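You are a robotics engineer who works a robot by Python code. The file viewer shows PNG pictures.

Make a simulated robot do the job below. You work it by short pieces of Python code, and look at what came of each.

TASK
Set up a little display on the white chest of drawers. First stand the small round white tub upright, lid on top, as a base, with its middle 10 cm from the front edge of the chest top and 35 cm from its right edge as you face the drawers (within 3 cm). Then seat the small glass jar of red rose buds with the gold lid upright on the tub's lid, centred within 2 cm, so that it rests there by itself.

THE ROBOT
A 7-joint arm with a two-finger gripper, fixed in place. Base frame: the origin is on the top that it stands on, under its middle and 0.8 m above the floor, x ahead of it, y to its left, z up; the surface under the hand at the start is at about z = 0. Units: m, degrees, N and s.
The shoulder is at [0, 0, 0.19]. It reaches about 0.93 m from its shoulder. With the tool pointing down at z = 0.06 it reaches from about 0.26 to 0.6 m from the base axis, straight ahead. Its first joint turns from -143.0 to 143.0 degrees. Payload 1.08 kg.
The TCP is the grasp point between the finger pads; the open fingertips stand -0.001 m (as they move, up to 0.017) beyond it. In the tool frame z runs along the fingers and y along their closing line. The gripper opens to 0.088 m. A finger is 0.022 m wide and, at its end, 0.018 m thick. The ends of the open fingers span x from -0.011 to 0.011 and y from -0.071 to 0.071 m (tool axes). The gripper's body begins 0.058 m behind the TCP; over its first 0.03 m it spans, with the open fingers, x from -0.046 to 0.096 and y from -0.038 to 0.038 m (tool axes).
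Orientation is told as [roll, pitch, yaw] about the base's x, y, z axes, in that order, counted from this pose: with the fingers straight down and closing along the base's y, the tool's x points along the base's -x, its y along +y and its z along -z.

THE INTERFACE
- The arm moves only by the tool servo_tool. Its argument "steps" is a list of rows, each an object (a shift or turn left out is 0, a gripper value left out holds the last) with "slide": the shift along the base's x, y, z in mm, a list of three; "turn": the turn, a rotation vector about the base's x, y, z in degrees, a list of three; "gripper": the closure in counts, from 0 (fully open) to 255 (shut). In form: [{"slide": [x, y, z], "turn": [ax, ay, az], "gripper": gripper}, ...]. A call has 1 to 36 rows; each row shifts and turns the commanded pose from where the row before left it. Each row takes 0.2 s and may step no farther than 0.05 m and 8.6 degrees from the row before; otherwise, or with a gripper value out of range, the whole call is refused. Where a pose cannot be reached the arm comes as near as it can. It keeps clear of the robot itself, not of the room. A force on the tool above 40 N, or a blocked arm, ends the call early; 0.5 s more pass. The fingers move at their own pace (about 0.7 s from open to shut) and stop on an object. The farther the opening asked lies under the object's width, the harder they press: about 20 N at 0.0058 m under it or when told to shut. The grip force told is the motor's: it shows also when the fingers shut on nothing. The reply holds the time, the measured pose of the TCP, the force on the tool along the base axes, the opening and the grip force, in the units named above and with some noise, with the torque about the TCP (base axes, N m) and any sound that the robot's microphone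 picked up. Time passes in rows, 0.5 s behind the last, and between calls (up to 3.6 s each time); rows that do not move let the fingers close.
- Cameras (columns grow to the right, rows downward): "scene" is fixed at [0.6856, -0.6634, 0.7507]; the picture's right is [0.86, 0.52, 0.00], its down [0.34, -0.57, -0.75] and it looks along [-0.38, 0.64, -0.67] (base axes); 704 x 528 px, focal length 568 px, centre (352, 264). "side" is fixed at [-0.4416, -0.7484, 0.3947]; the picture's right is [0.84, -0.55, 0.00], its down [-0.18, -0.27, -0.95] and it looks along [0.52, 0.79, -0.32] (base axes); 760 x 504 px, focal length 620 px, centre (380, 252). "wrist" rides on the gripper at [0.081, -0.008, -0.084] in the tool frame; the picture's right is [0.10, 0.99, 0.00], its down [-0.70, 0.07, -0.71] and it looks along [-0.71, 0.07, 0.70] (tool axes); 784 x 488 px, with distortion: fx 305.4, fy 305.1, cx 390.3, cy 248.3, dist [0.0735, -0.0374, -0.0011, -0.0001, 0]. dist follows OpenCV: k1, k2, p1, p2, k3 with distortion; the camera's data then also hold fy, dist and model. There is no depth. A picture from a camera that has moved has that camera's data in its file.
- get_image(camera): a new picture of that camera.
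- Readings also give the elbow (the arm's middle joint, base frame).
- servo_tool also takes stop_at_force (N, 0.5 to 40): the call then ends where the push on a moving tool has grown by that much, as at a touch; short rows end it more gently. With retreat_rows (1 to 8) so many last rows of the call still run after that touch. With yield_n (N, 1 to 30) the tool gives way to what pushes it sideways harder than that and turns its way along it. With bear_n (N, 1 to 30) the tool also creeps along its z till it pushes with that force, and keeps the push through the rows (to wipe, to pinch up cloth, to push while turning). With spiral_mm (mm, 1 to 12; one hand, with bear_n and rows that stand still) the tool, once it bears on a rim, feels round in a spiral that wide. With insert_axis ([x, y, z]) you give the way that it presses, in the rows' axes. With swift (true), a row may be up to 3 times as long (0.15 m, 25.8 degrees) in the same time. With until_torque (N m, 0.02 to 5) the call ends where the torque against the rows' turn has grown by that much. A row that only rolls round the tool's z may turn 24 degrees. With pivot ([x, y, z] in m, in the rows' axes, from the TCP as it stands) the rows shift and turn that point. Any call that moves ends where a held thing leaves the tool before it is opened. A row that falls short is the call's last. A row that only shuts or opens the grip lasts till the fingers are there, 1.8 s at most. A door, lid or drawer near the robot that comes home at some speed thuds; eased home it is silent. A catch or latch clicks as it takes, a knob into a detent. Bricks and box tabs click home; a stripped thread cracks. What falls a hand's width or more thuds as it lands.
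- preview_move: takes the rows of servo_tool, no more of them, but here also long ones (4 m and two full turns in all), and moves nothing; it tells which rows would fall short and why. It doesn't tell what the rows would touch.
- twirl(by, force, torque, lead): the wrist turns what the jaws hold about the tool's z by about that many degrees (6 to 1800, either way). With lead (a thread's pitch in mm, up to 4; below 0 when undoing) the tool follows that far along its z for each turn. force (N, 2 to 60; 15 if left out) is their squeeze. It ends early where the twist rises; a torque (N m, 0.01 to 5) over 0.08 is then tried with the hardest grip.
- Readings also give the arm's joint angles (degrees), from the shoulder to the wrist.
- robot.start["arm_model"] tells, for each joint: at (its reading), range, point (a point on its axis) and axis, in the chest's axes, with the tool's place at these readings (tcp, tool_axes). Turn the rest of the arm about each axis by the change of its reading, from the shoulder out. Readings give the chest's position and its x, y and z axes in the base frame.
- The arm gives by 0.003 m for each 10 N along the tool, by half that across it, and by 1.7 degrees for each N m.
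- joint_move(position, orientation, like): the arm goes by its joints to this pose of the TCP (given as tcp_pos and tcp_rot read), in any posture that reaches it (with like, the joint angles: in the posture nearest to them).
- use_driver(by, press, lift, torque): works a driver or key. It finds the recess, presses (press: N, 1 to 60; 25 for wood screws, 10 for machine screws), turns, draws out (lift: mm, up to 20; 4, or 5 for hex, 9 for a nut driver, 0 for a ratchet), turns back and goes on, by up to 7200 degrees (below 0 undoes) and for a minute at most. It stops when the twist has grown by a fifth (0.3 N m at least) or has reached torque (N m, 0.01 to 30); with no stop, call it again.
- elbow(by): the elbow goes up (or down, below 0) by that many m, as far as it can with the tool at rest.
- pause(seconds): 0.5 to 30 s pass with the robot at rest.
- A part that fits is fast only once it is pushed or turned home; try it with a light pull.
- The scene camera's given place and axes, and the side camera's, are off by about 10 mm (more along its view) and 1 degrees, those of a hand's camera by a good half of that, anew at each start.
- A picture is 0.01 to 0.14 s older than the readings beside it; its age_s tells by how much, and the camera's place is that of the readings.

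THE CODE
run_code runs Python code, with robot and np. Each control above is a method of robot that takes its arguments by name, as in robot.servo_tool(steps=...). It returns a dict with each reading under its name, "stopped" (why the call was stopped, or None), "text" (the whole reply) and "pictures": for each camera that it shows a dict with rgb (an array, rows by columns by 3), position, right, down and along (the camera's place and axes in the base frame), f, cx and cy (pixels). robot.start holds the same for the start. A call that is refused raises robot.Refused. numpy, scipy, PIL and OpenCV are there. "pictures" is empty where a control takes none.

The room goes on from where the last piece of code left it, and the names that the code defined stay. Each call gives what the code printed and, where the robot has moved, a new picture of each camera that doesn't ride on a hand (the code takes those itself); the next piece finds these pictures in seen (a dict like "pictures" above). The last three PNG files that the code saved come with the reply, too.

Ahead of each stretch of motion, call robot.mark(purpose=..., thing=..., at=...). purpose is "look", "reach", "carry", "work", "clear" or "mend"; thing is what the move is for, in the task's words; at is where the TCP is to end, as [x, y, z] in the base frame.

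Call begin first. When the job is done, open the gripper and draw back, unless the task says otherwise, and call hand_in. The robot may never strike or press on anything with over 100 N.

Request:
begin()

```text
The code runs in /workdir/runs/start0.
time: 0.0
tcp_pos: [0.4292, 0.1679, 0.2732]
tcp_rot: [0.0, -0.1, -0.1]
wrist_force: [-0.2, 0.0, -0.3]
torque: [0.02, 0.0, -0.02]
finger_gap: 0.0882
finger_force: 0.1
joint angles: [-20.3, 12.3, -1.0, 17.4, 1.6, 24.5, 21.0]
elbow: [0.2727, 0.108, 0.5665]
chest position: [-0.0005, 0.0002, 0.2756]
chest axes: [[1.0, 0.0, 0.0], [0.0, 1.0, 0.0], [0.0, 0.0, 1.0]]
at 0 s; pictures: scene, side
```

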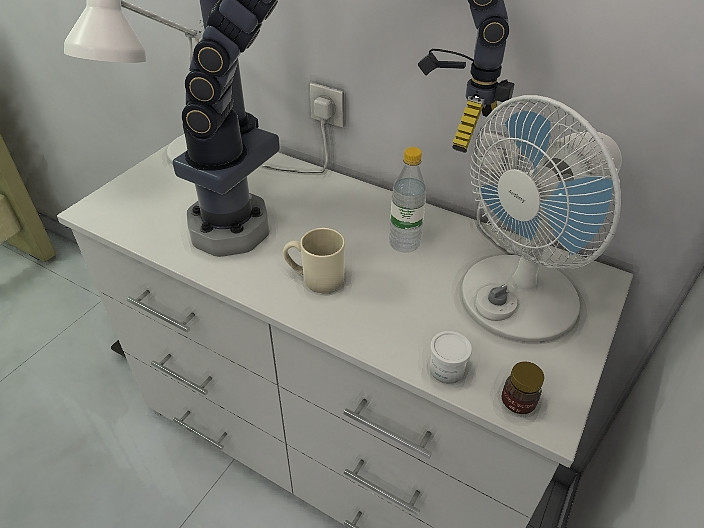

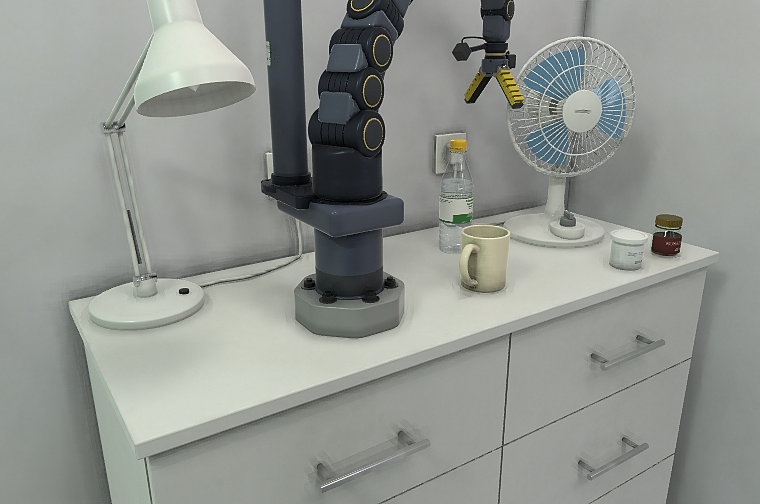

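```python
import numpy as np, cv2
from PIL import Image
print(robot.start.keys())
for k,v in robot.start.items():
    if k not in('pictures','text'): print(k,v)
P={}
for c in ['scene','side','wrist']:
    r=robot.get_image(camera=c)
    P[c]=r['pictures'][c]
    print(c,{k:v for k,v in P[c].items() if k!='rgb'})
def crop(p,box,s,name):
    im=Image.fromarray(p['rgb']).crop(box); im=im.resize((im.width*s,im.height*s),Image.BICUBIC); im.save(name)
Image.fromarray(P['wrist']['rgb']).save('w0.png')
crop(P['scene'],(400,300,600,480),5,'sc.png')
crop(P['side'],(580,190,740,300),6,'si.png')
```

```text
dict_keys(['stopped', 'text', 'time', 'tcp_pos', 'tcp_rot', 'wrist_force', 'torque', 'finger_gap', 'finger_force', 'joint angles', 'elbow', 'chest position', 'chest axes', 'pictures', 'arm_model'])
stopped None
time 0.0
tcp_pos [0.4292, 0.1679, 0.2732]
tcp_rot [0.0, -0.1, -0.1]
wrist_force [-0.2, 0.0, -0.3]
torque [0.02, 0.0, -0.02]
finger_gap 0.0882
finger_force 0.1
joint angles [-20.3, 12.3, -1.0, 17.4, 1.6, 24.5, 21.0]
elbow [0.2727, 0.108, 0.5665]
chest position [-0.0005, 0.0002, 0.2756]
chest axes [[1.0, 0.0, 0.0], [0.0, 1.0, 0.0], [0.0, 0.0, 1.0]]
arm_model {'at': [-20.26, 12.25, -0.98, 17.43, 1.62, 24.51, 20.96], 'range': [[-141.0, 141.0], [-24.0, 37.0], [-36.0, 36.0], [-17.0, 37.0], [-164.0, 164.0], [-39.0, 39.0], [-172.0, 172.0]], 'point': [[0.0, 0.0, -0.085], [0.033, 0.0122, 0.1058], [0.0956, 0.0363, 0.1956], [0.2699, 0.1075, 0.2919], [0.3201, 0.1268, 0.276], [0.4294, 0.1686, 0.173], [0.4294, 0.1686, 0.113]], 'axis': [[0.0, 0.0, -1.0], [-1.0387, 2.8144, 0.0], [1.5032, 0.5548, -1.1969], [-1.4607, 3.7221, -0.1093], [0.8955, 0.3431, -0.2836], [-1.0735, 2.8013, -0.0008], [-0.0001, -0.0003, -1.0]], 'slides': [False, False, False, False, False, False, False], 'tcp': [0.4294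, 0.1686, -0.0019], 'tool_axes': [[-1.0, -0.0001, 0.0001], [-0.0001, 1.0, -0.0003], [-0.0001, -0.0003, -1.0]]}
scene {'position': array([ 0.6856, -0.6634,  0.7507]), 'right': array([0.8567, 0.5159, 0.    ]), 'down': array([ 0.3439, -0.5711, -0.7454]), 'along': array([-0.3845,  0.6385, -0.6666]), 'f': 568.5, 'cx': 352.0, 'cy': 264.0, 'age_s': 0.022}
side {'position': array([-0.4416, -0.7484,  0.3947]), 'right': array([ 0.8353, -0.5498,  0.    ]), 'down': array([-0.1772, -0.2691, -0.9467]), 'along': array([ 0.5205,  0.7907, -0.3222]), 'f': 620.0, 'cx': 380.0, 'cy': 252.0, 'age_s': 0.052}
wrist {'position': array([0.3483, 0.1606, 0.3572]), 'right': array([-0.103 ,  0.9947, -0.0013]), 'down': array([0.7015, 0.0735, 0.7089]), 'along': array([ 0.7052,  0.0721, -0.7053]), 'f': 305.4, 'cx': 390.3, 'cy': 248.3, 'fy': 305.1, 'dist': array([ 0.0735, -0.0374, -0.0011, -0.0001,  0.    ]), 'model': 'radial', 'age_s': 0.035}
at 0 s; pictures: w0.png, sc.png, si.png
```

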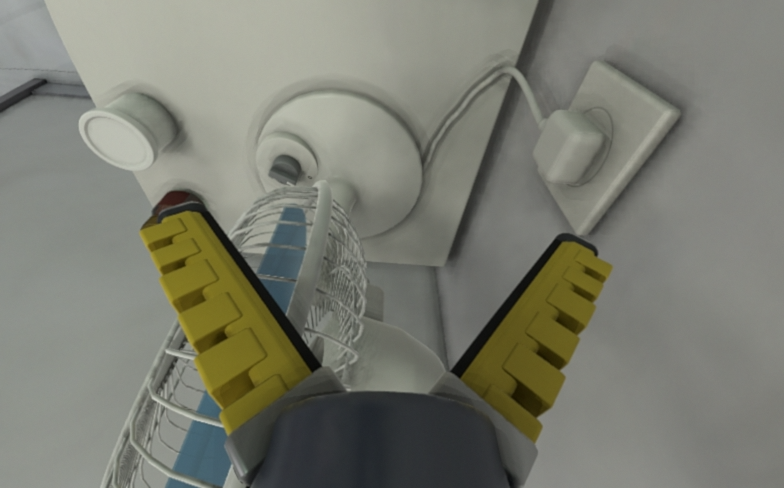

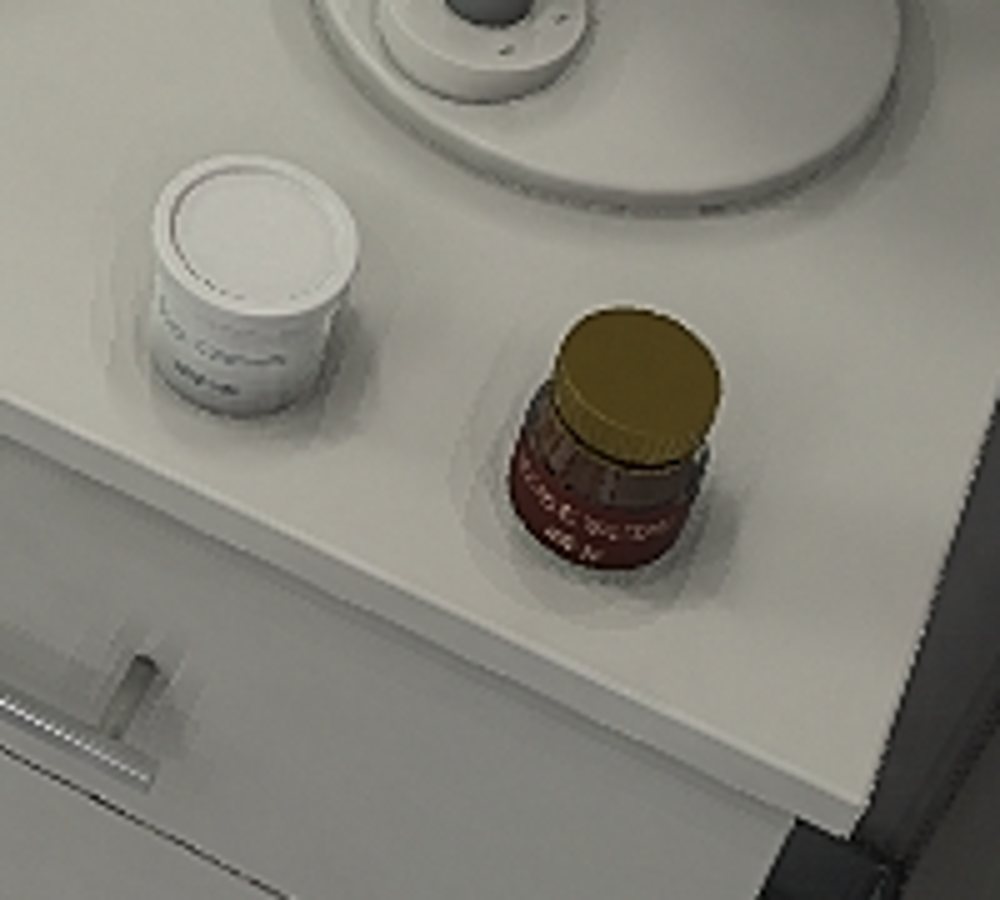

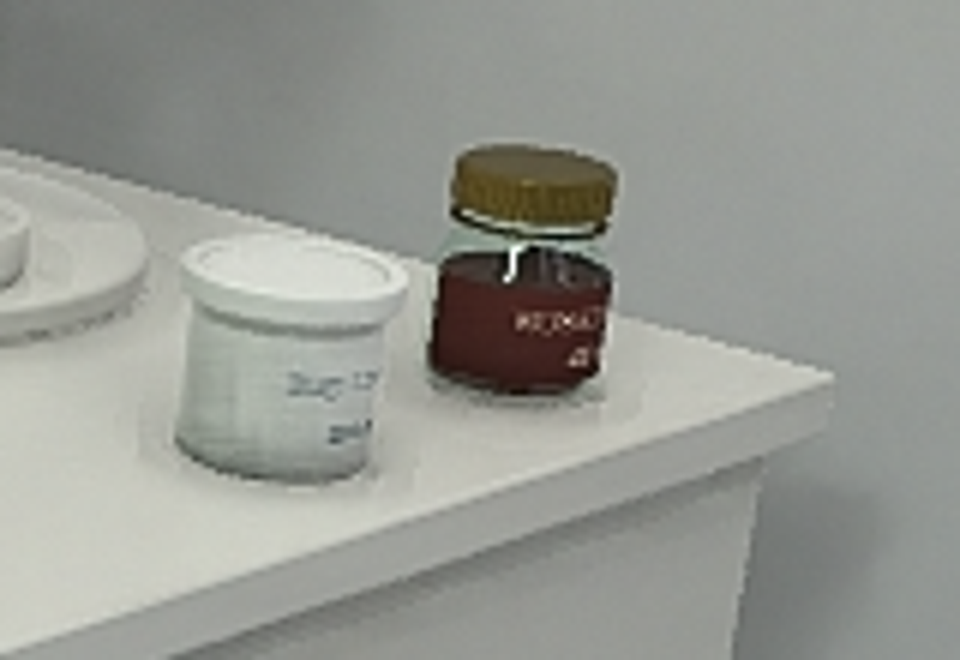

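```python
def ray(p,u,v):
    if 'dist' in p:
        K=np.array([[p['f'],0,p['cx']],[0,p['fy'],p['cy']],[0,0,1]])
        x,y=cv2.undistortPoints(np.array([[[u,v]]],float),K,np.array(p['dist']))[0,0]
    else: x,y=(u-p['cx'])/p['f'],(v-p['cy'])/p['f']
    d=x*np.array(p['right'])+y*np.array(p['down'])+np.array(p['along']); return d/np.linalg.norm(d)
def onz(p,u,v,z=0):
    d=ray(p,u,v); o=np.array(p['position']); return o+d*(z-o[2])/d[2]
def proj(p,X):
    X=np.atleast_2d(X)-p['position']
    c=np.stack([X@p['right'],X@p['down'],X@p['along']],1)
    if 'dist' in p:
        K=np.array([[p['f'],0,p['cx']],[0,p['fy'],p['cy']],[0,0,1]])
        return cv2.projectPoints(c,np.zeros(3),np.zeros(3),K,np.array(p['dist']))[0][:,0]
    return np.stack([p['cx']+p['f']*c[:,0]/c[:,2],p['cy']+p['f']*c[:,1]/c[:,2]],1)
def tri(obs):
    A=np.zeros((3,3));b=np.zeros(3)
    for p,u,v in obs:
        d=ray(p,u,v);M=np.eye(3)-np.outer(d,d);A+=M;b+=M@p['position']
    return np.linalg.solve(A,b)
S,D,W=P['scene'],P['side'],P['wrist']
for n,(u,v) in dict(FL=(57,215),FR=(572,461),BR=(633,272)).items(): print('scene',n,onz(S,u,v))
for n,(u,v) in dict(FL=(136,444),FR=(719,252),BL=(69,301)).items(): print('side',n,onz(D,u,v))
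for n,(u,v) in dict(BR=(445,266),B=(540,0),F=(45,0),F2=(84,90)).items(): print('wrist',n,onz(W,u,v))
print('tub top',tri([(S,451,347),(D,629,235)]),tri([(S,451,347),(W,116,139)]),tri([(D,629,235),(W,116,139)]))
print('jar top',tri([(S,527.5,374),(D,669,217.5)]))
print('base',proj(S,[0,0,0]),proj(D,[0,0,0]))
crop(S,(0,0,704,528),2,'a.png');crop(D,(0,0,760,504),2,'b.png');crop(W,(0,0,784,488),2,'c.png')
```

```text
scene FL [-0.38456931 -0.13993912  0.        ]
scene FR [ 7.39330628e-01 -1.43743036e-01  1.11022302e-16]
scene BR [0.7341527  0.31832849 0.        ]
side FL [-0.35379592 -0.15591302  0.        ]
side FR [ 0.75551026 -0.14804005  0.        ]
side BL [-3.54613038e-01  2.90711841e-01  5.55111512e-17]
wrist BR [0.73933741 0.29719369 0.        ]
wrist B [0.37847299 0.29784667 0.        ]
wrist F [ 0.41959993 -0.14884355  0.        ]
wrist F2 [ 5.01688726e-01 -1.52512809e-01 -5.55111512e-17]
tub top [ 0.52345978 -0.0977908   0.06479268] [ 0.52063329 -0.09191995  0.06299129] [ 0.52446135 -0.09817402  0.05963706]
jar top [ 0.64223152 -0.09811313  0.07891212]
base [[234.66992571 237.63660097]] [[352.16108998 313.43672947]]
at 0 s; pictures: a.png, b.png, c.png
```

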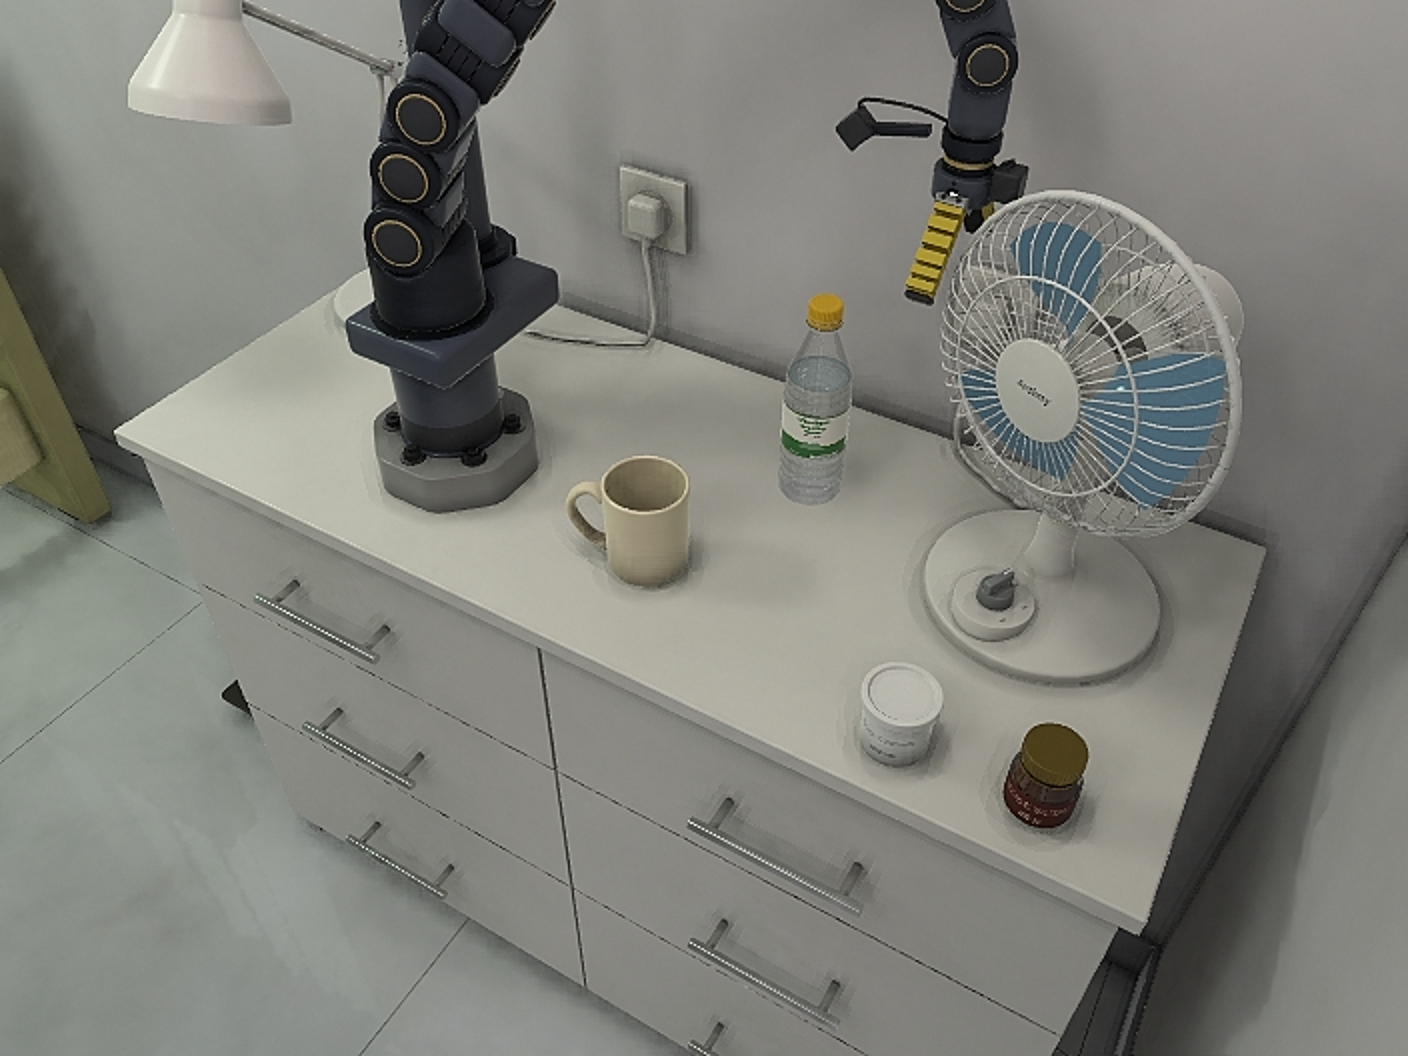

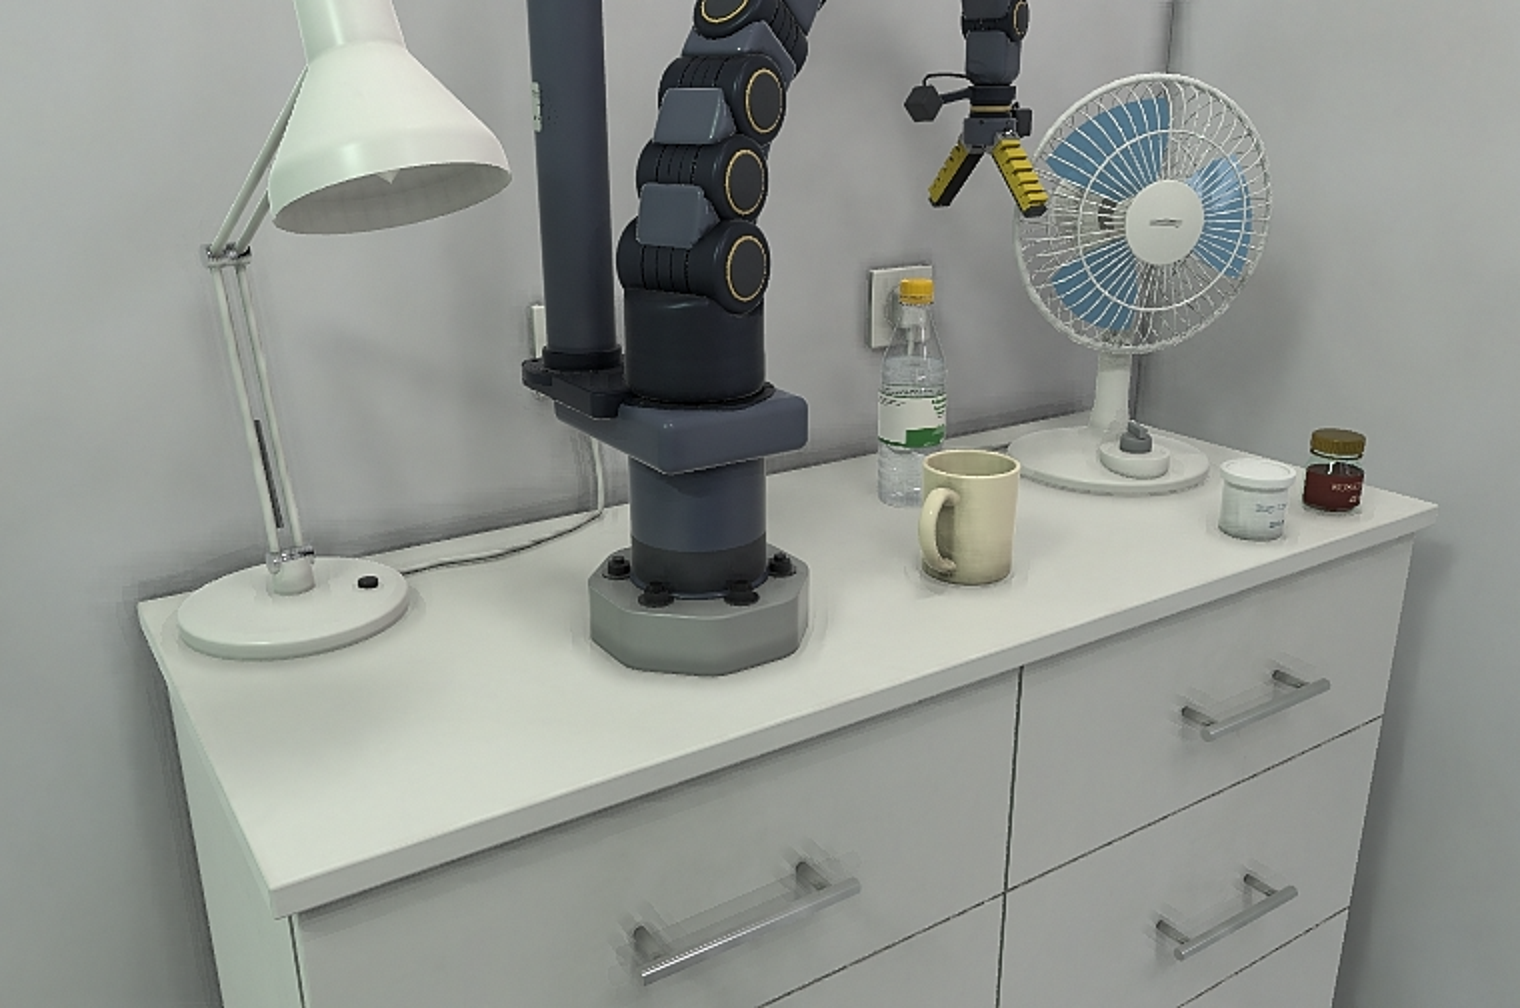

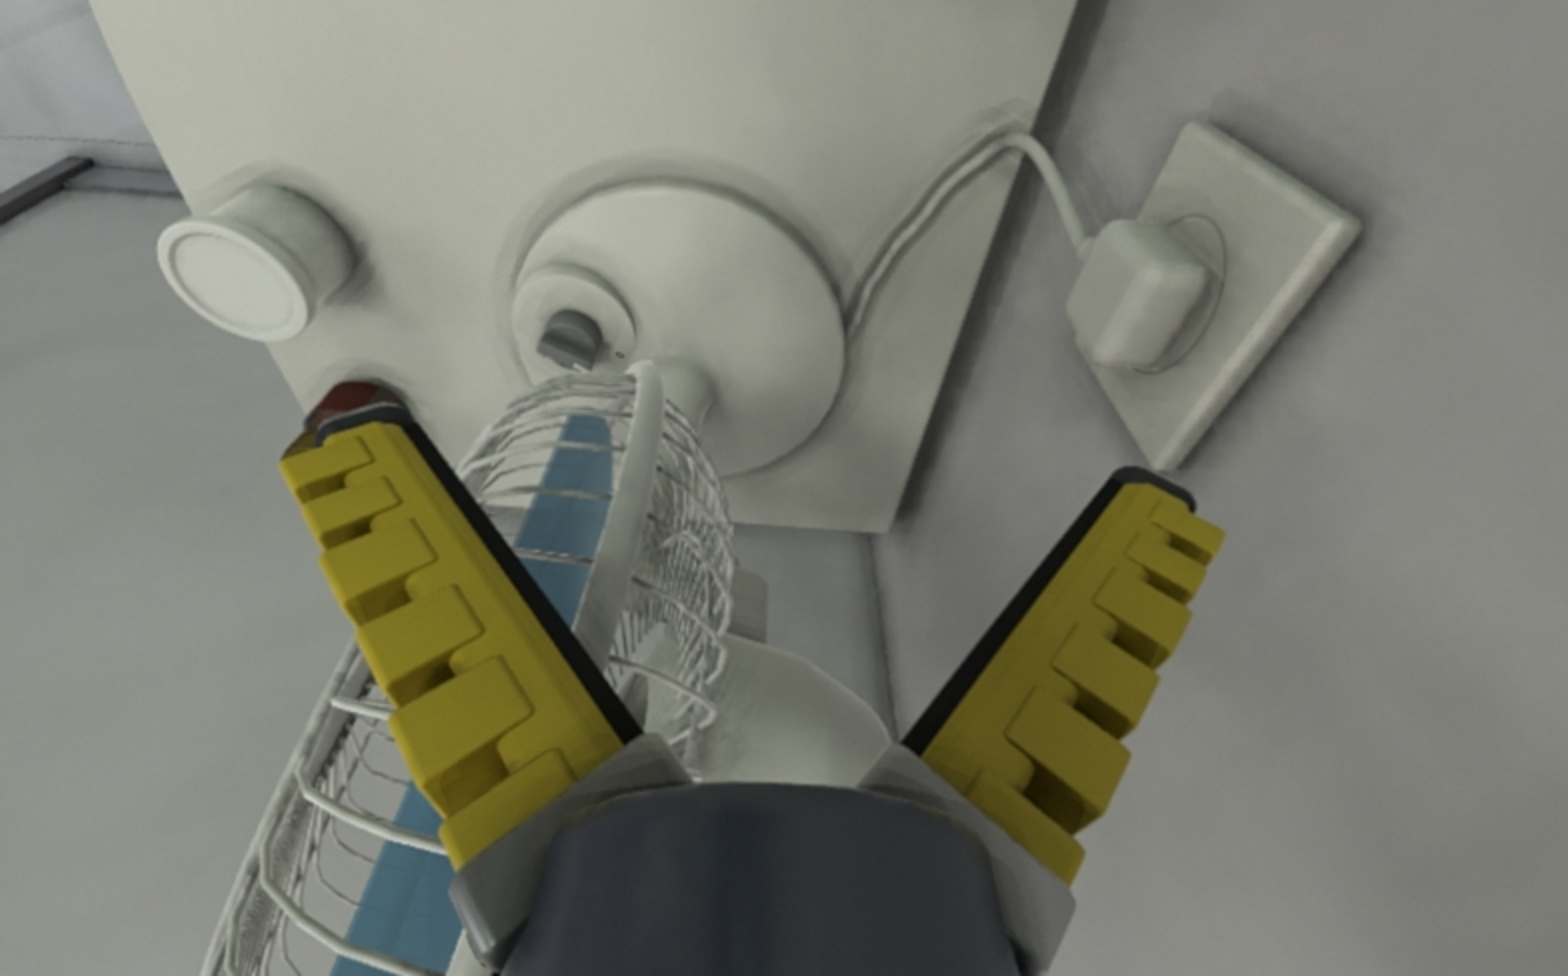

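```python
def gcrop(p,box,s,name,step=10):
    im=np.array(Image.fromarray(p['rgb']).crop(box).resize(((box[2]-box[0])*s,(box[3]-box[1])*s),Image.BICUBIC)).copy()
    for u in range((box[0]//step+1)*step,box[2],step):
        x=int((u-box[0]+.5)*s); cv2.line(im,(x,0),(x,8),(255,0,0),1); cv2.putText(im,str(u),(x-12,20),0,.35,(255,0,0),1)
        for v in range((box[1]//step+1)*step,box[3],step):
            y=int((v-box[1]+.5)*s); cv2.circle(im,(x,y),1,(255,0,0),-1)
    for v in range((box[1]//step+1)*step,box[3],step):
        y=int((v-box[1]+.5)*s); cv2.putText(im,str(v),(0,y+4),0,.35,(255,0,0),1)
    Image.fromarray(im).save(name)
gcrop(S,(170,40,530,300),4,'a.png',20)
gcrop(D,(280,30,650,345),4,'b.png',20)
gcrop(W,(60,60,360,240),4,'c.png',20)
```

```text
at 0 s; pictures: a.png, b.png, c.png
```

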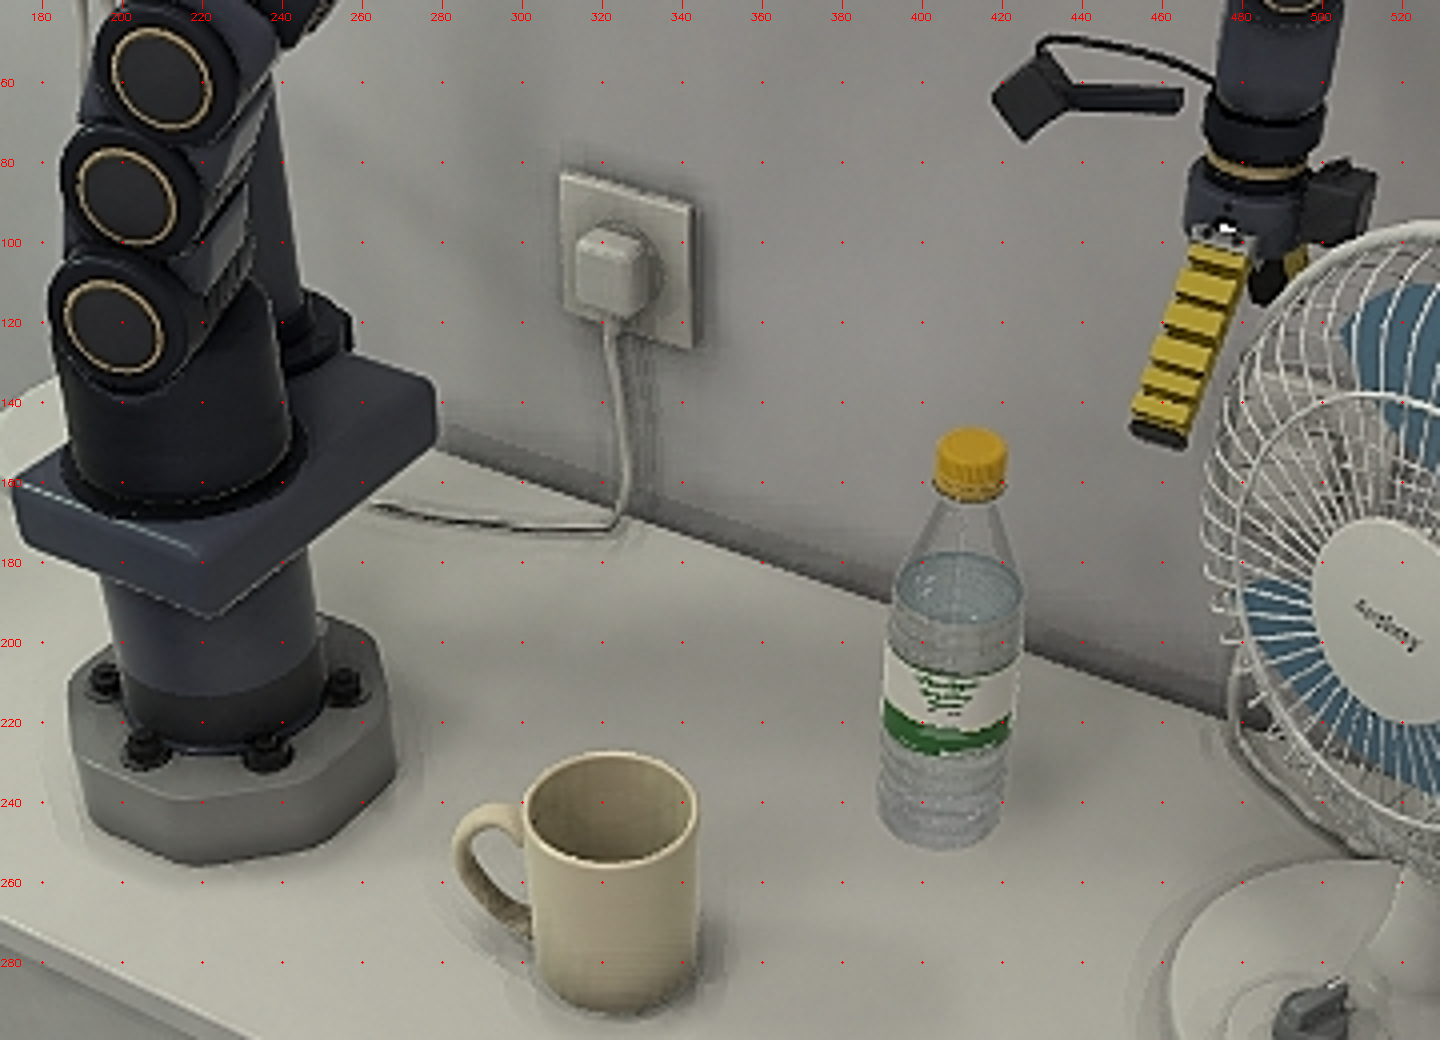

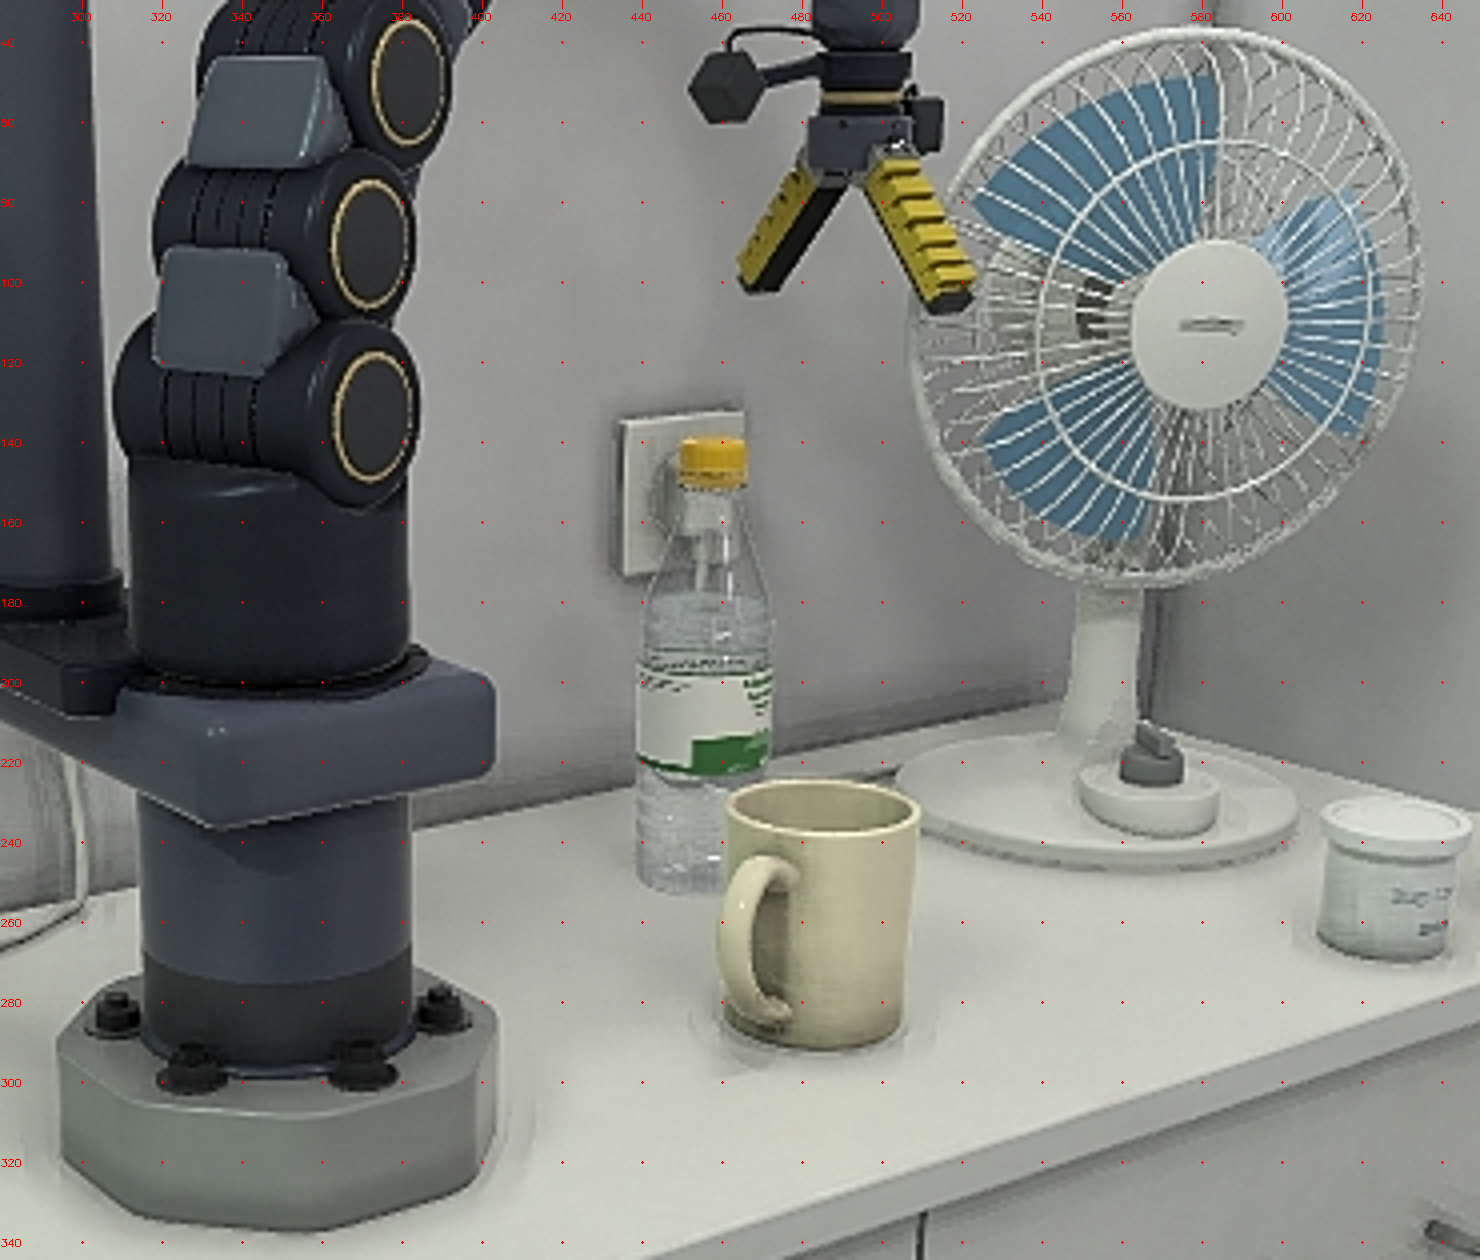

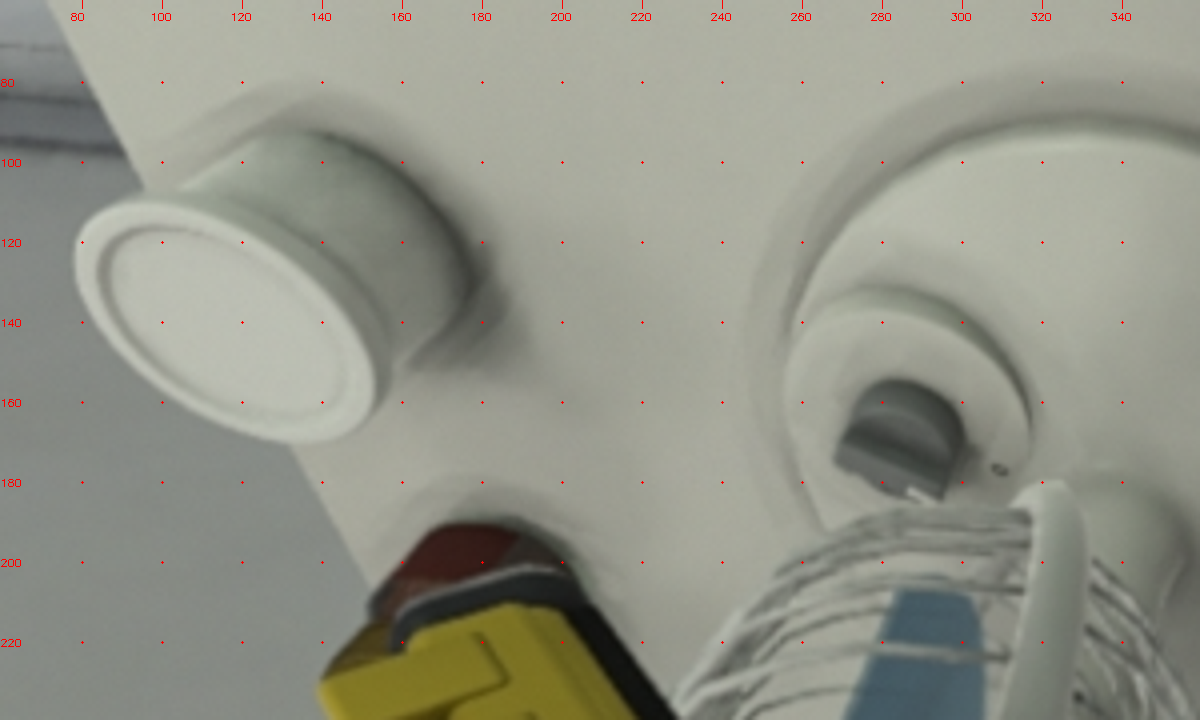

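```python
from scipy.optimize import least_squares
from scipy.spatial.transform import Rotation as Rot
def adj(p,v):
    q=dict(p);R=Rot.from_rotvec(v[3:]).as_matrix()
    q['position']=np.array(p['position'])+v[:3]
    for k in('right','down','along'): q[k]=R@np.array(p[k])
    return q
tcp0=np.array([0.4293,0.1683,0.2732])
names=['xl','xr','yf','yb','rb','zb','fy','fz']
free=dict(tub=([.52,-.095,.063],[(0,450.7,346.7),(1,628.5,234),(2,115.5,139)]),
 jar=([.64,-.098,.079],[(0,527.3,373.7),(1,669,217)]),
 bot=([.3,.18,.2],[(0,412.5,152),(1,458,140)]),
 mug=([.24,0,.1],[(0,322.3,241.7),(1,485.3,231)]),
 hub=([.57,.05,.25],[(0,516,195.5),(1,582.5,110.5)]),
 knob=([.55,.05,.05],[(0,498,293),(1,568,214.5),(2,282,174)]),
 seam=([.2,-.14,-.03],[(0,270,325),(1,510.5,333)]))
def unpack(x):
    C=[adj(S,x[0:6]),adj(D,x[6:12]),adj(W,x[12:18])]
    return C,dict(zip(names,x[18:26])),dict(zip(free,x[26:].reshape(-1,3)))
def res(x):
    C,g,F=unpack(x);r=[]
    def ob(c,X,u,v,s=1): r.extend((proj(C[c],np.array(X))[0]-[u,v])/s)
    ob(0,[g['xl'],g['yf'],0],57.3,215.5);ob(0,[g['xr'],g['yf'],0],572,460.5);ob(0,[g['xr'],g['yb'],0],632.7,273)
    ob(1,[g['xl'],g['yf'],0],136,444);ob(1,[g['xr'],g['yf'],0],718.5,252.3);ob(1,[g['xl'],g['yb'],0],69,301.3)
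    ob(2,[g['xr'],g['yb'],0],444.5,265.7)
    for c,u,v,k in[(2,539,0,'yb'),(2,45,0,'yf'),(2,95.5,106,'yf'),(2,133,172,'yf'),(2,151,203,'yf'),(0,280,151.5,'yb'),(0,390,189.5,'yb'),(1,383,237.5,'yb')]:
        r.append((onz(C[c],u,v)[1]-g[k])/.002)
    for c,a,u,v in[(0,210,196,209),(0,270,205.5,226.5),(0,330,236.5,227.5),(0,30,255.5,210),(1,150,309,281),(1,210,327.5,294.5),(1,270,370,294),(1,330,390,280)]:
        ob(c,[g['rb']*np.cos(np.radians(a)),g['rb']*np.sin(np.radians(a)),g['zb']],u,v)
    ob(0,tcp0+[0,-g['fy'],g['fz']],459,148,1.5);ob(1,tcp0+[0,-g['fy'],g['fz']],517,105,1.5);ob(1,tcp0+[0,g['fy'],g['fz']],469,101,1.5)
    ob(2,tcp0+[-.011,-g['fy'],g['fz']],182,206,6);ob(2,tcp0+[-.011,g['fy'],g['fz']],578,240,6)
    r.append((g['fz']-.003)/.004)
    for k,(x0,o) in free.items():
        for c,u,v in o: ob(c,F[k],u,v,1.2)
    r.extend(x[0:3]/.01);r.extend(x[3:6]/.012);r.extend(x[6:9]/.01);r.extend(x[9:12]/.012);r.extend(x[12:15]/.004);r.extend(x[15:18]/.008)
    return np.array(r)
x0=np.r_[np.zeros(18),[-.36,.74,-.15,.3,.06,.05,.055,0],np.concatenate([v[0] for v in free.values()])]
sol=least_squares(res,x0);C,g,F=unpack(sol.x)
np.set_printoptions(precision=4,suppress=True,linewidth=150)
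print(sol.x[:18].reshape(3,6));print(g);print(F);print(np.round(sol.fun,1))
S2,D2,W2=C
# sizes
def circ(p,pts,z):
    X=np.array([onz(p,u,v,z) for u,v in pts]);A=np.c_[2*X[:,:2],np.ones(len(X))];s=np.linalg.lstsq(A,(X[:,:2]**2).sum(1),rcond=None)[0];return s[:2],np.sqrt(s[2]+s[:2]@s[:2])
print('tub lid',circ(W2,[(78.5,125),(100,110),(130,122),(153,154),(135,170),(100,157)],F['tub'][2]))
print('tub lid',circ(S2,[(430.5,345),(447,330.7),(471.3,349),(454,362.5)],F['tub'][2]))
print('tub foot',circ(W2,[(135,92),(160,104),(176,125),(172,140)],0))
print('jar lid',circ(S2,[(511,371.5),(525,361),(544,377),(530,386.5)],F['jar'][2]))
print('mug',circ(S2,[(300.5,241),(322,227.5),(344,242),(322,256.5)],F['mug'][2]))
```

```text
[[-0.0089  0.0079  0.0051 -0.016  -0.0155 -0.009 ]
 [ 0.0085  0.0027 -0.0032  0.0055  0.0047 -0.0003]
 [ 0.001   0.0009  0.0022 -0.0006 -0.0063  0.0033]]
{'xl': np.float64(-0.3471311560931953), 'xr': np.float64(0.7458259016606105), 'yf': np.float64(-0.15013407321325517), 'yb': np.float64(0.29998175314931425), 'rb': np.float64(0.060315456080128005), 'zb': np.float64(0.05533722576058386), 'fy': np.float64(0.06716375269734567), 'fz': np.float64(0.005688397911652045)}
{'tub': array([ 0.5276, -0.0968,  0.0604]), 'jar': array([ 0.6476, -0.0969,  0.0744]), 'bot': array([0.3295, 0.1482, 0.2166]), 'mug': array([ 0.2468, -0.0239,  0.0968]), 'hub': array([0.5432, 0.043 , 0.2672]), 'knob': array([0.5507, 0.0595, 0.0563]), 'seam': array([ 0.2034, -0.1392, -0.0322])}
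[-0.2  0.5 -0.5  0.4  0.7 -0.4 -0.4 -0.7 -0.3 -0.6  0.2 -0.   0.1 -0.2 -0.7 -0.1 -0.4  0.2  0.5  1.2  0.3 -0.4 -0.2  0.3  0.2 -0.6  0.3 -1.2  0.4
 -0.1 -0.6  1.   0.5  0.5  0.9 -0.3 -0.5 -0.3  0.3  0.4  0.   0.1  0.1 -0.6 -0.1 -0.2 -0.1 -0.4  0.7 -0.6  0.1 -0.3  0.2  0.   0.5 -0.1  0.3 -0.3
 -0.3 -0.  -0.4  0.2  0.4 -0.   0.2 -0.1 -0.2  0.   0.1 -0.1 -0.1  0.4 -0.8  0.1  0.9 -0.3 -0.   0.2 -1.7  0.9  1.1 -0.9  0.8  0.5 -1.3 -1.3 -0.7
  0.8  0.3 -0.3  0.5  0.4 -0.   0.3  0.2  0.5 -0.1 -0.8  0.4]
tub lid (array([ 0.5302, -0.0969]), np.float64(0.03202861709119899))
tub lid (array([ 0.5283, -0.0949]), np.float64(0.03140693300251571))
tub foot (array([ 0.5331, -0.1001]), np.float64(0.02919558775212054))
jar lid (array([ 0.6475, -0.0958]), np.float64(0.02307694840934245))
mug (array([ 0.2462, -0.0232]), np.float64(0.038954918131188246))
at 0 s; pictures: none, as the robot has not moved
```

```python
obs=[(D2,[(580,37.8),(540,53.5),(507.5,115),(517,152),(540,171.5),(567,175),(600,163.5),(634.5,100),(627,63),(605,42.5)]),
     (S2,[(530,96.5),(570,108),(600,139),(618.5,185),(612,230)]),(W2,[(324,184),(323,215),(313,260),(300,305)])]
def ring(x,n=720):
    c=x[:3];a,e,r=x[3:6]
    nn=np.array([np.cos(a)*np.cos(e),np.sin(a)*np.cos(e),np.sin(e)]);u=np.cross([0,0,1],nn);u/=np.linalg.norm(u);w=np.cross(nn,u)
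    t=np.linspace(0,2*np.pi,n)[:,None];return c+r*(np.cos(t)*u+np.sin(t)*w),nn
def rf(x):
    X,nn=ring(x,3000);r=[]
    for p,pts in obs:
        Y=X[((X-p['position'])@p['along'])>0.03]
        U=proj(p,Y)
        for q in pts:r.append(np.min(np.linalg.norm(U-q,axis=1))/(3 if p is W2 else 1))
    d=F['hub']-x[:3]; r.extend(np.cross(d,nn)/.003)
    return r
s=least_squares(rf,[.565,.09,.265,-1.9,0,.135],diff_step=1e-3);print(s.x,np.degrees(s.x[3:5]),np.round(s.fun,1))
FAN=s.x;X,nn=ring(FAN);print(X[np.argmin(X[:,0])],X[np.argmin(X[:,1])],nn)
for p,n in((S2,'a.png'),(D2,'b.png'),(W2,'c.png')):
    im=p['rgb'].copy()
    Y=X[((X-p['position'])@p['along'])>0.03][::6]
    for u,v in proj(p,Y):
        if abs(u)<2000 and abs(v)<2000: cv2.circle(im,(int(u),int(v)),1,(255,0,0),-1)
    u,v=proj(p,[.396,-.05,0])[0];cv2.drawMarker(im,(int(u),int(v)),(0,0,255),0,10)
    Image.fromarray(im).save(n)
```

```text
[ 0.5629  0.0844  0.2658 -2.0056  0.0094  0.1321] [-114.9134    0.5402] [ 0.4  2.6  0.5  1.3  1.3  0.3  0.5  0.8  1.4  1.3  0.4  0.8  0.4  0.9  2.   0.1  0.1  0.1  0.1  0.3 -0.1  0.1]
[0.4431 0.1401 0.2652] [0.6827 0.0288 0.2635] [-0.4212 -0.9069  0.0094]
at 0 s; pictures: a.png, b.png, c.png
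```

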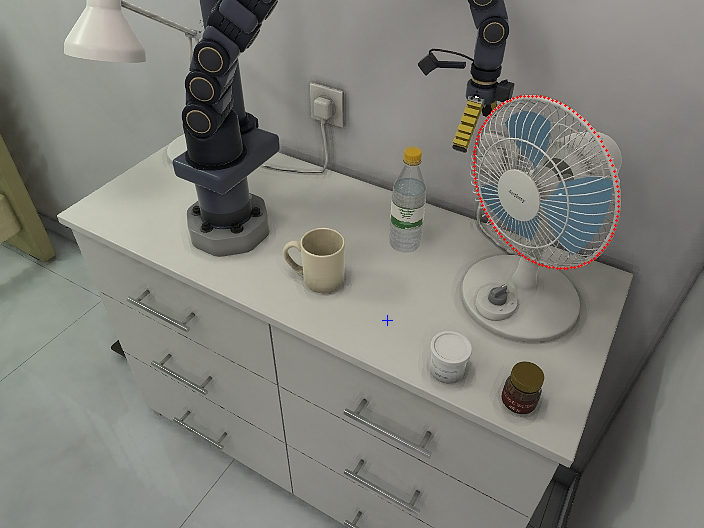

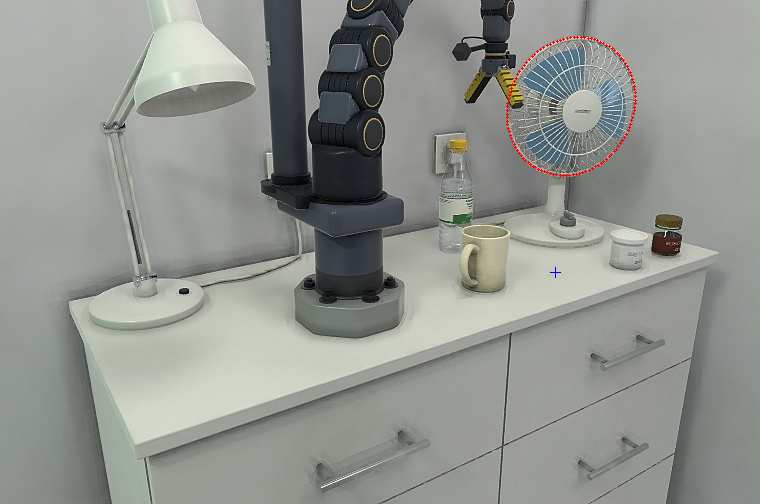

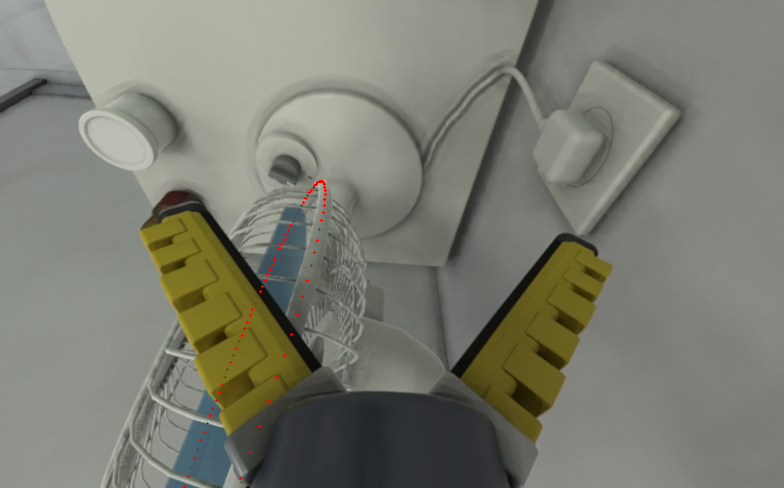

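```python
from scipy.interpolate import CubicSpline
print('mast',tri([(S2,245,120),(D2,291,178)]),'shade',tri([(S2,104,50),(D2,195,99)]))
cur=dict(p=np.array([0.4292,0.1679,0.2732]),R=Rot.identity())
def rows_for(way,R1=None,vmax=.036,g=None,n=None,rspan=(0,1),gspan=(0,1),g0=None,p0=None,R0=None):
    p0=cur['p'] if p0 is None else np.array(p0);R0=cur['R'] if R0 is None else R0
    pts=np.vstack([p0]+[np.array(w,float) for w in way])
    d=np.r_[0,np.cumsum(np.linalg.norm(np.diff(pts,axis=0),axis=1))]
    cs=CubicSpline(d,pts,bc_type='natural');tt=np.linspace(0,d[-1],600);Q=cs(tt)
    L=np.r_[0,np.cumsum(np.linalg.norm(np.diff(Q,axis=0),axis=1))]
    if n is None:n=max(3,int(np.ceil(L[-1]/vmax))+2)
    k=np.arange(n)+.5;w=np.minimum(1,np.minimum(k,n-k)/2.2);s=np.r_[0,np.cumsum(w)]/w.sum()
    Pp=np.stack([np.interp(s*L[-1],L,Q[:,i]) for i in range(3)],1)
    R1=R0 if R1 is None else R1;rv=(R1*R0.inv()).as_rotvec(degrees=True)
    f=np.clip((s-rspan[0])/(rspan[1]-rspan[0]),0,1);fg=np.clip((s-gspan[0])/(gspan[1]-gspan[0]),0,1)
    rows=[]
    for i in range(n):
        r=dict(slide=[round(float(a),2) for a in (Pp[i+1]-Pp[i])*1000],turn=[round(float(a),3) for a in rv*(f[i+1]-f[i])])
        if g is not None:r['gripper']=int(round(g if g0 is None else g0+(g-g0)*fg[i+1]))
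        rows.append(r)
    return rows,Pp,R1
way=[(.385,.155,.28),(.365,.07,.272),(.405,-.035,.225),(.48,-.088,.16),(.522,-.097,.118)]
rows,Pp,_=rows_for(way);print(Pp)
print(robot.preview_move(steps=rows)['text'])
for t in(10,15,20,25,30):
    R=Rot.from_euler('y',-t,degrees=True)
    st=[dict(slide=list((np.array([.40,-.05,.2])-cur['p'])*1000),turn=[0,-t,0]),dict(slide=[0,0,-80]),dict(slide=[210,-47,0]),dict(slide=[37,0,-62])]
    print(t,robot.preview_move(steps=st)['text'])
```

```text
mast [-0.0274  0.1222  0.1913] shade [-0.2103 -0.0173  0.3358]
[[ 0.4292  0.1679  0.2732]
 [ 0.4216  0.1668  0.2745]
 [ 0.3993  0.1621  0.2781]
 [ 0.3736  0.1414  0.2807]
 [ 0.3647  0.1089  0.2785]
 [ 0.3646  0.0753  0.2731]
 [ 0.369   0.0427  0.2647]
 [ 0.3778  0.0121  0.2529]
 [ 0.3912 -0.0155  0.2383]
 [ 0.4088 -0.0394  0.2216]
 [ 0.4296 -0.0594  0.2037]
 [ 0.4526 -0.0753  0.1844]
 [ 0.4766 -0.0868  0.1632]
 [ 0.5005 -0.0934  0.14  ]
 [ 0.5166 -0.0962  0.1235]
 [ 0.522  -0.097   0.118 ]]
every row is in reach
10 would fall short: row 4 (row 4: the arm can't take that pose from this posture; short by 0.024 m and 0.0 degrees; no clear posture reaches the last pose from here; it does with the tool turned by [10.0, -11.0, 2.0] degrees about the base axes)
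15 every row is in reach
20 every row is in reach
25 every row is in reach
30 every row is in reach
at 0 s; pictures: scene, side
```

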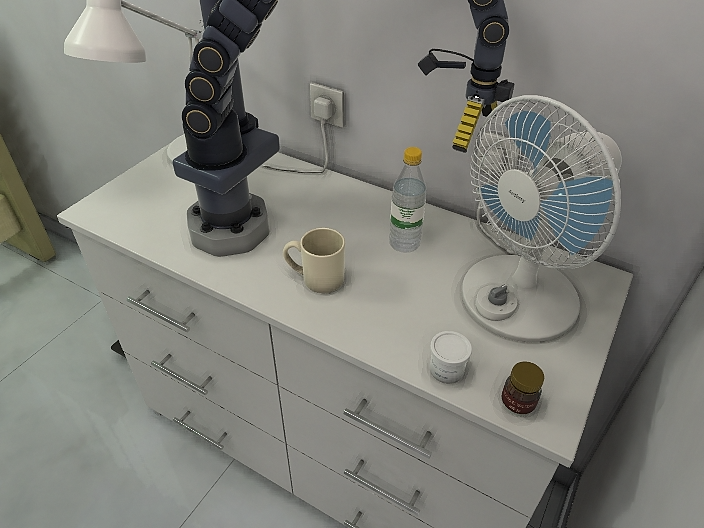

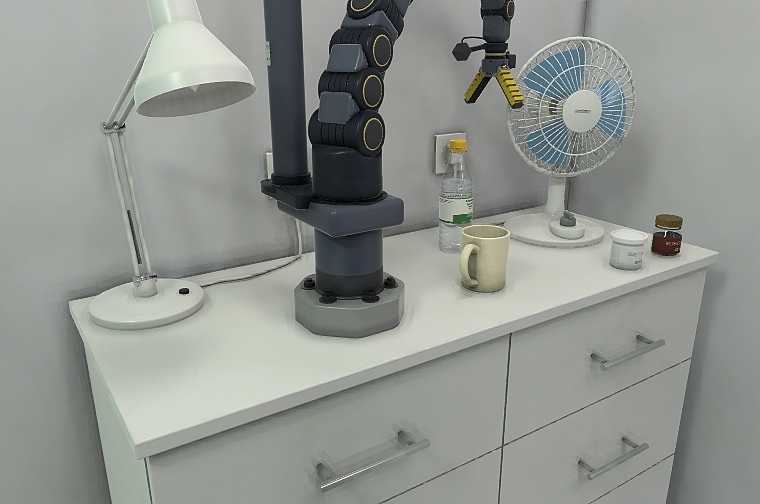

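```python
LOG=[]
def go(way,R1=None,call={},tail=0,**kw):
    rows,Pp,R1=rows_for(way,R1,**kw)
    rows+= [dict(slide=[0,0,0]) for _ in range(tail)]
    r=robot.servo_tool(steps=rows,**call)
    if r['stopped'] is None: cur['p']=Pp[-1].copy();cur['R']=R1
    else: cur['p']=np.array(r['tcp_pos']);cur['R']=Rot.from_euler('xyz',r['tcp_rot'],degrees=True)
    print(r['text']);LOG.append(r);return r
def shot(c): return robot.get_image(camera=c)['pictures'][c]
robot.mark(purpose='reach',thing='small round white tub',at=[.529,-.097,.05])
way=[(.385,.155,.28),(.365,.07,.272),(.405,-.035,.225),(.48,-.088,.16),(.525,-.097,.108)]
r=go(way)
W1=shot('wrist');crop(W1,(0,0,784,488),2,'c.png');print({k:v for k,v in W1.items() if k!='rgb'})
```

```text
time: 3.5
tcp_pos: [0.5222, -0.0969, 0.1049]
tcp_rot: [0.0, -0.1, -0.1]
wrist_force: [0.1, 0.3, 0.3]
torque: [0.0, 0.01, 0.01]
finger_gap: 0.0882
finger_force: 0.0
joint angles: [-2.7, 22.2, 10.1, 12.3, -8.9, 21.0, -12.0]
elbow: [0.3707, -0.0659, 0.424]
joints allow a turn about the tool's z of: [200.0, -160.0]
chest position: [-0.0005, 0.0002, 0.2756]
chest axes: [[1.0, 0.0, 0.0], [0.0, 1.0, 0.0], [0.0, 0.0, 1.0]]
{'position': array([ 0.4409, -0.1047,  0.1903]), 'right': array([-0.1022,  0.9948, -0.0004]), 'down': array([0.701 , 0.0723, 0.7096]), 'along': array([ 0.7059,  0.0722, -0.7046]), 'f': 305.4, 'cx': 390.3, 'cy': 248.3, 'fy': 305.1, 'dist': array([ 0.0735, -0.0374, -0.0011, -0.0001,  0.    ]), 'model': 'radial', 'age_s': 0.05}
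at 4 s; pictures: scene, side, c.png
```

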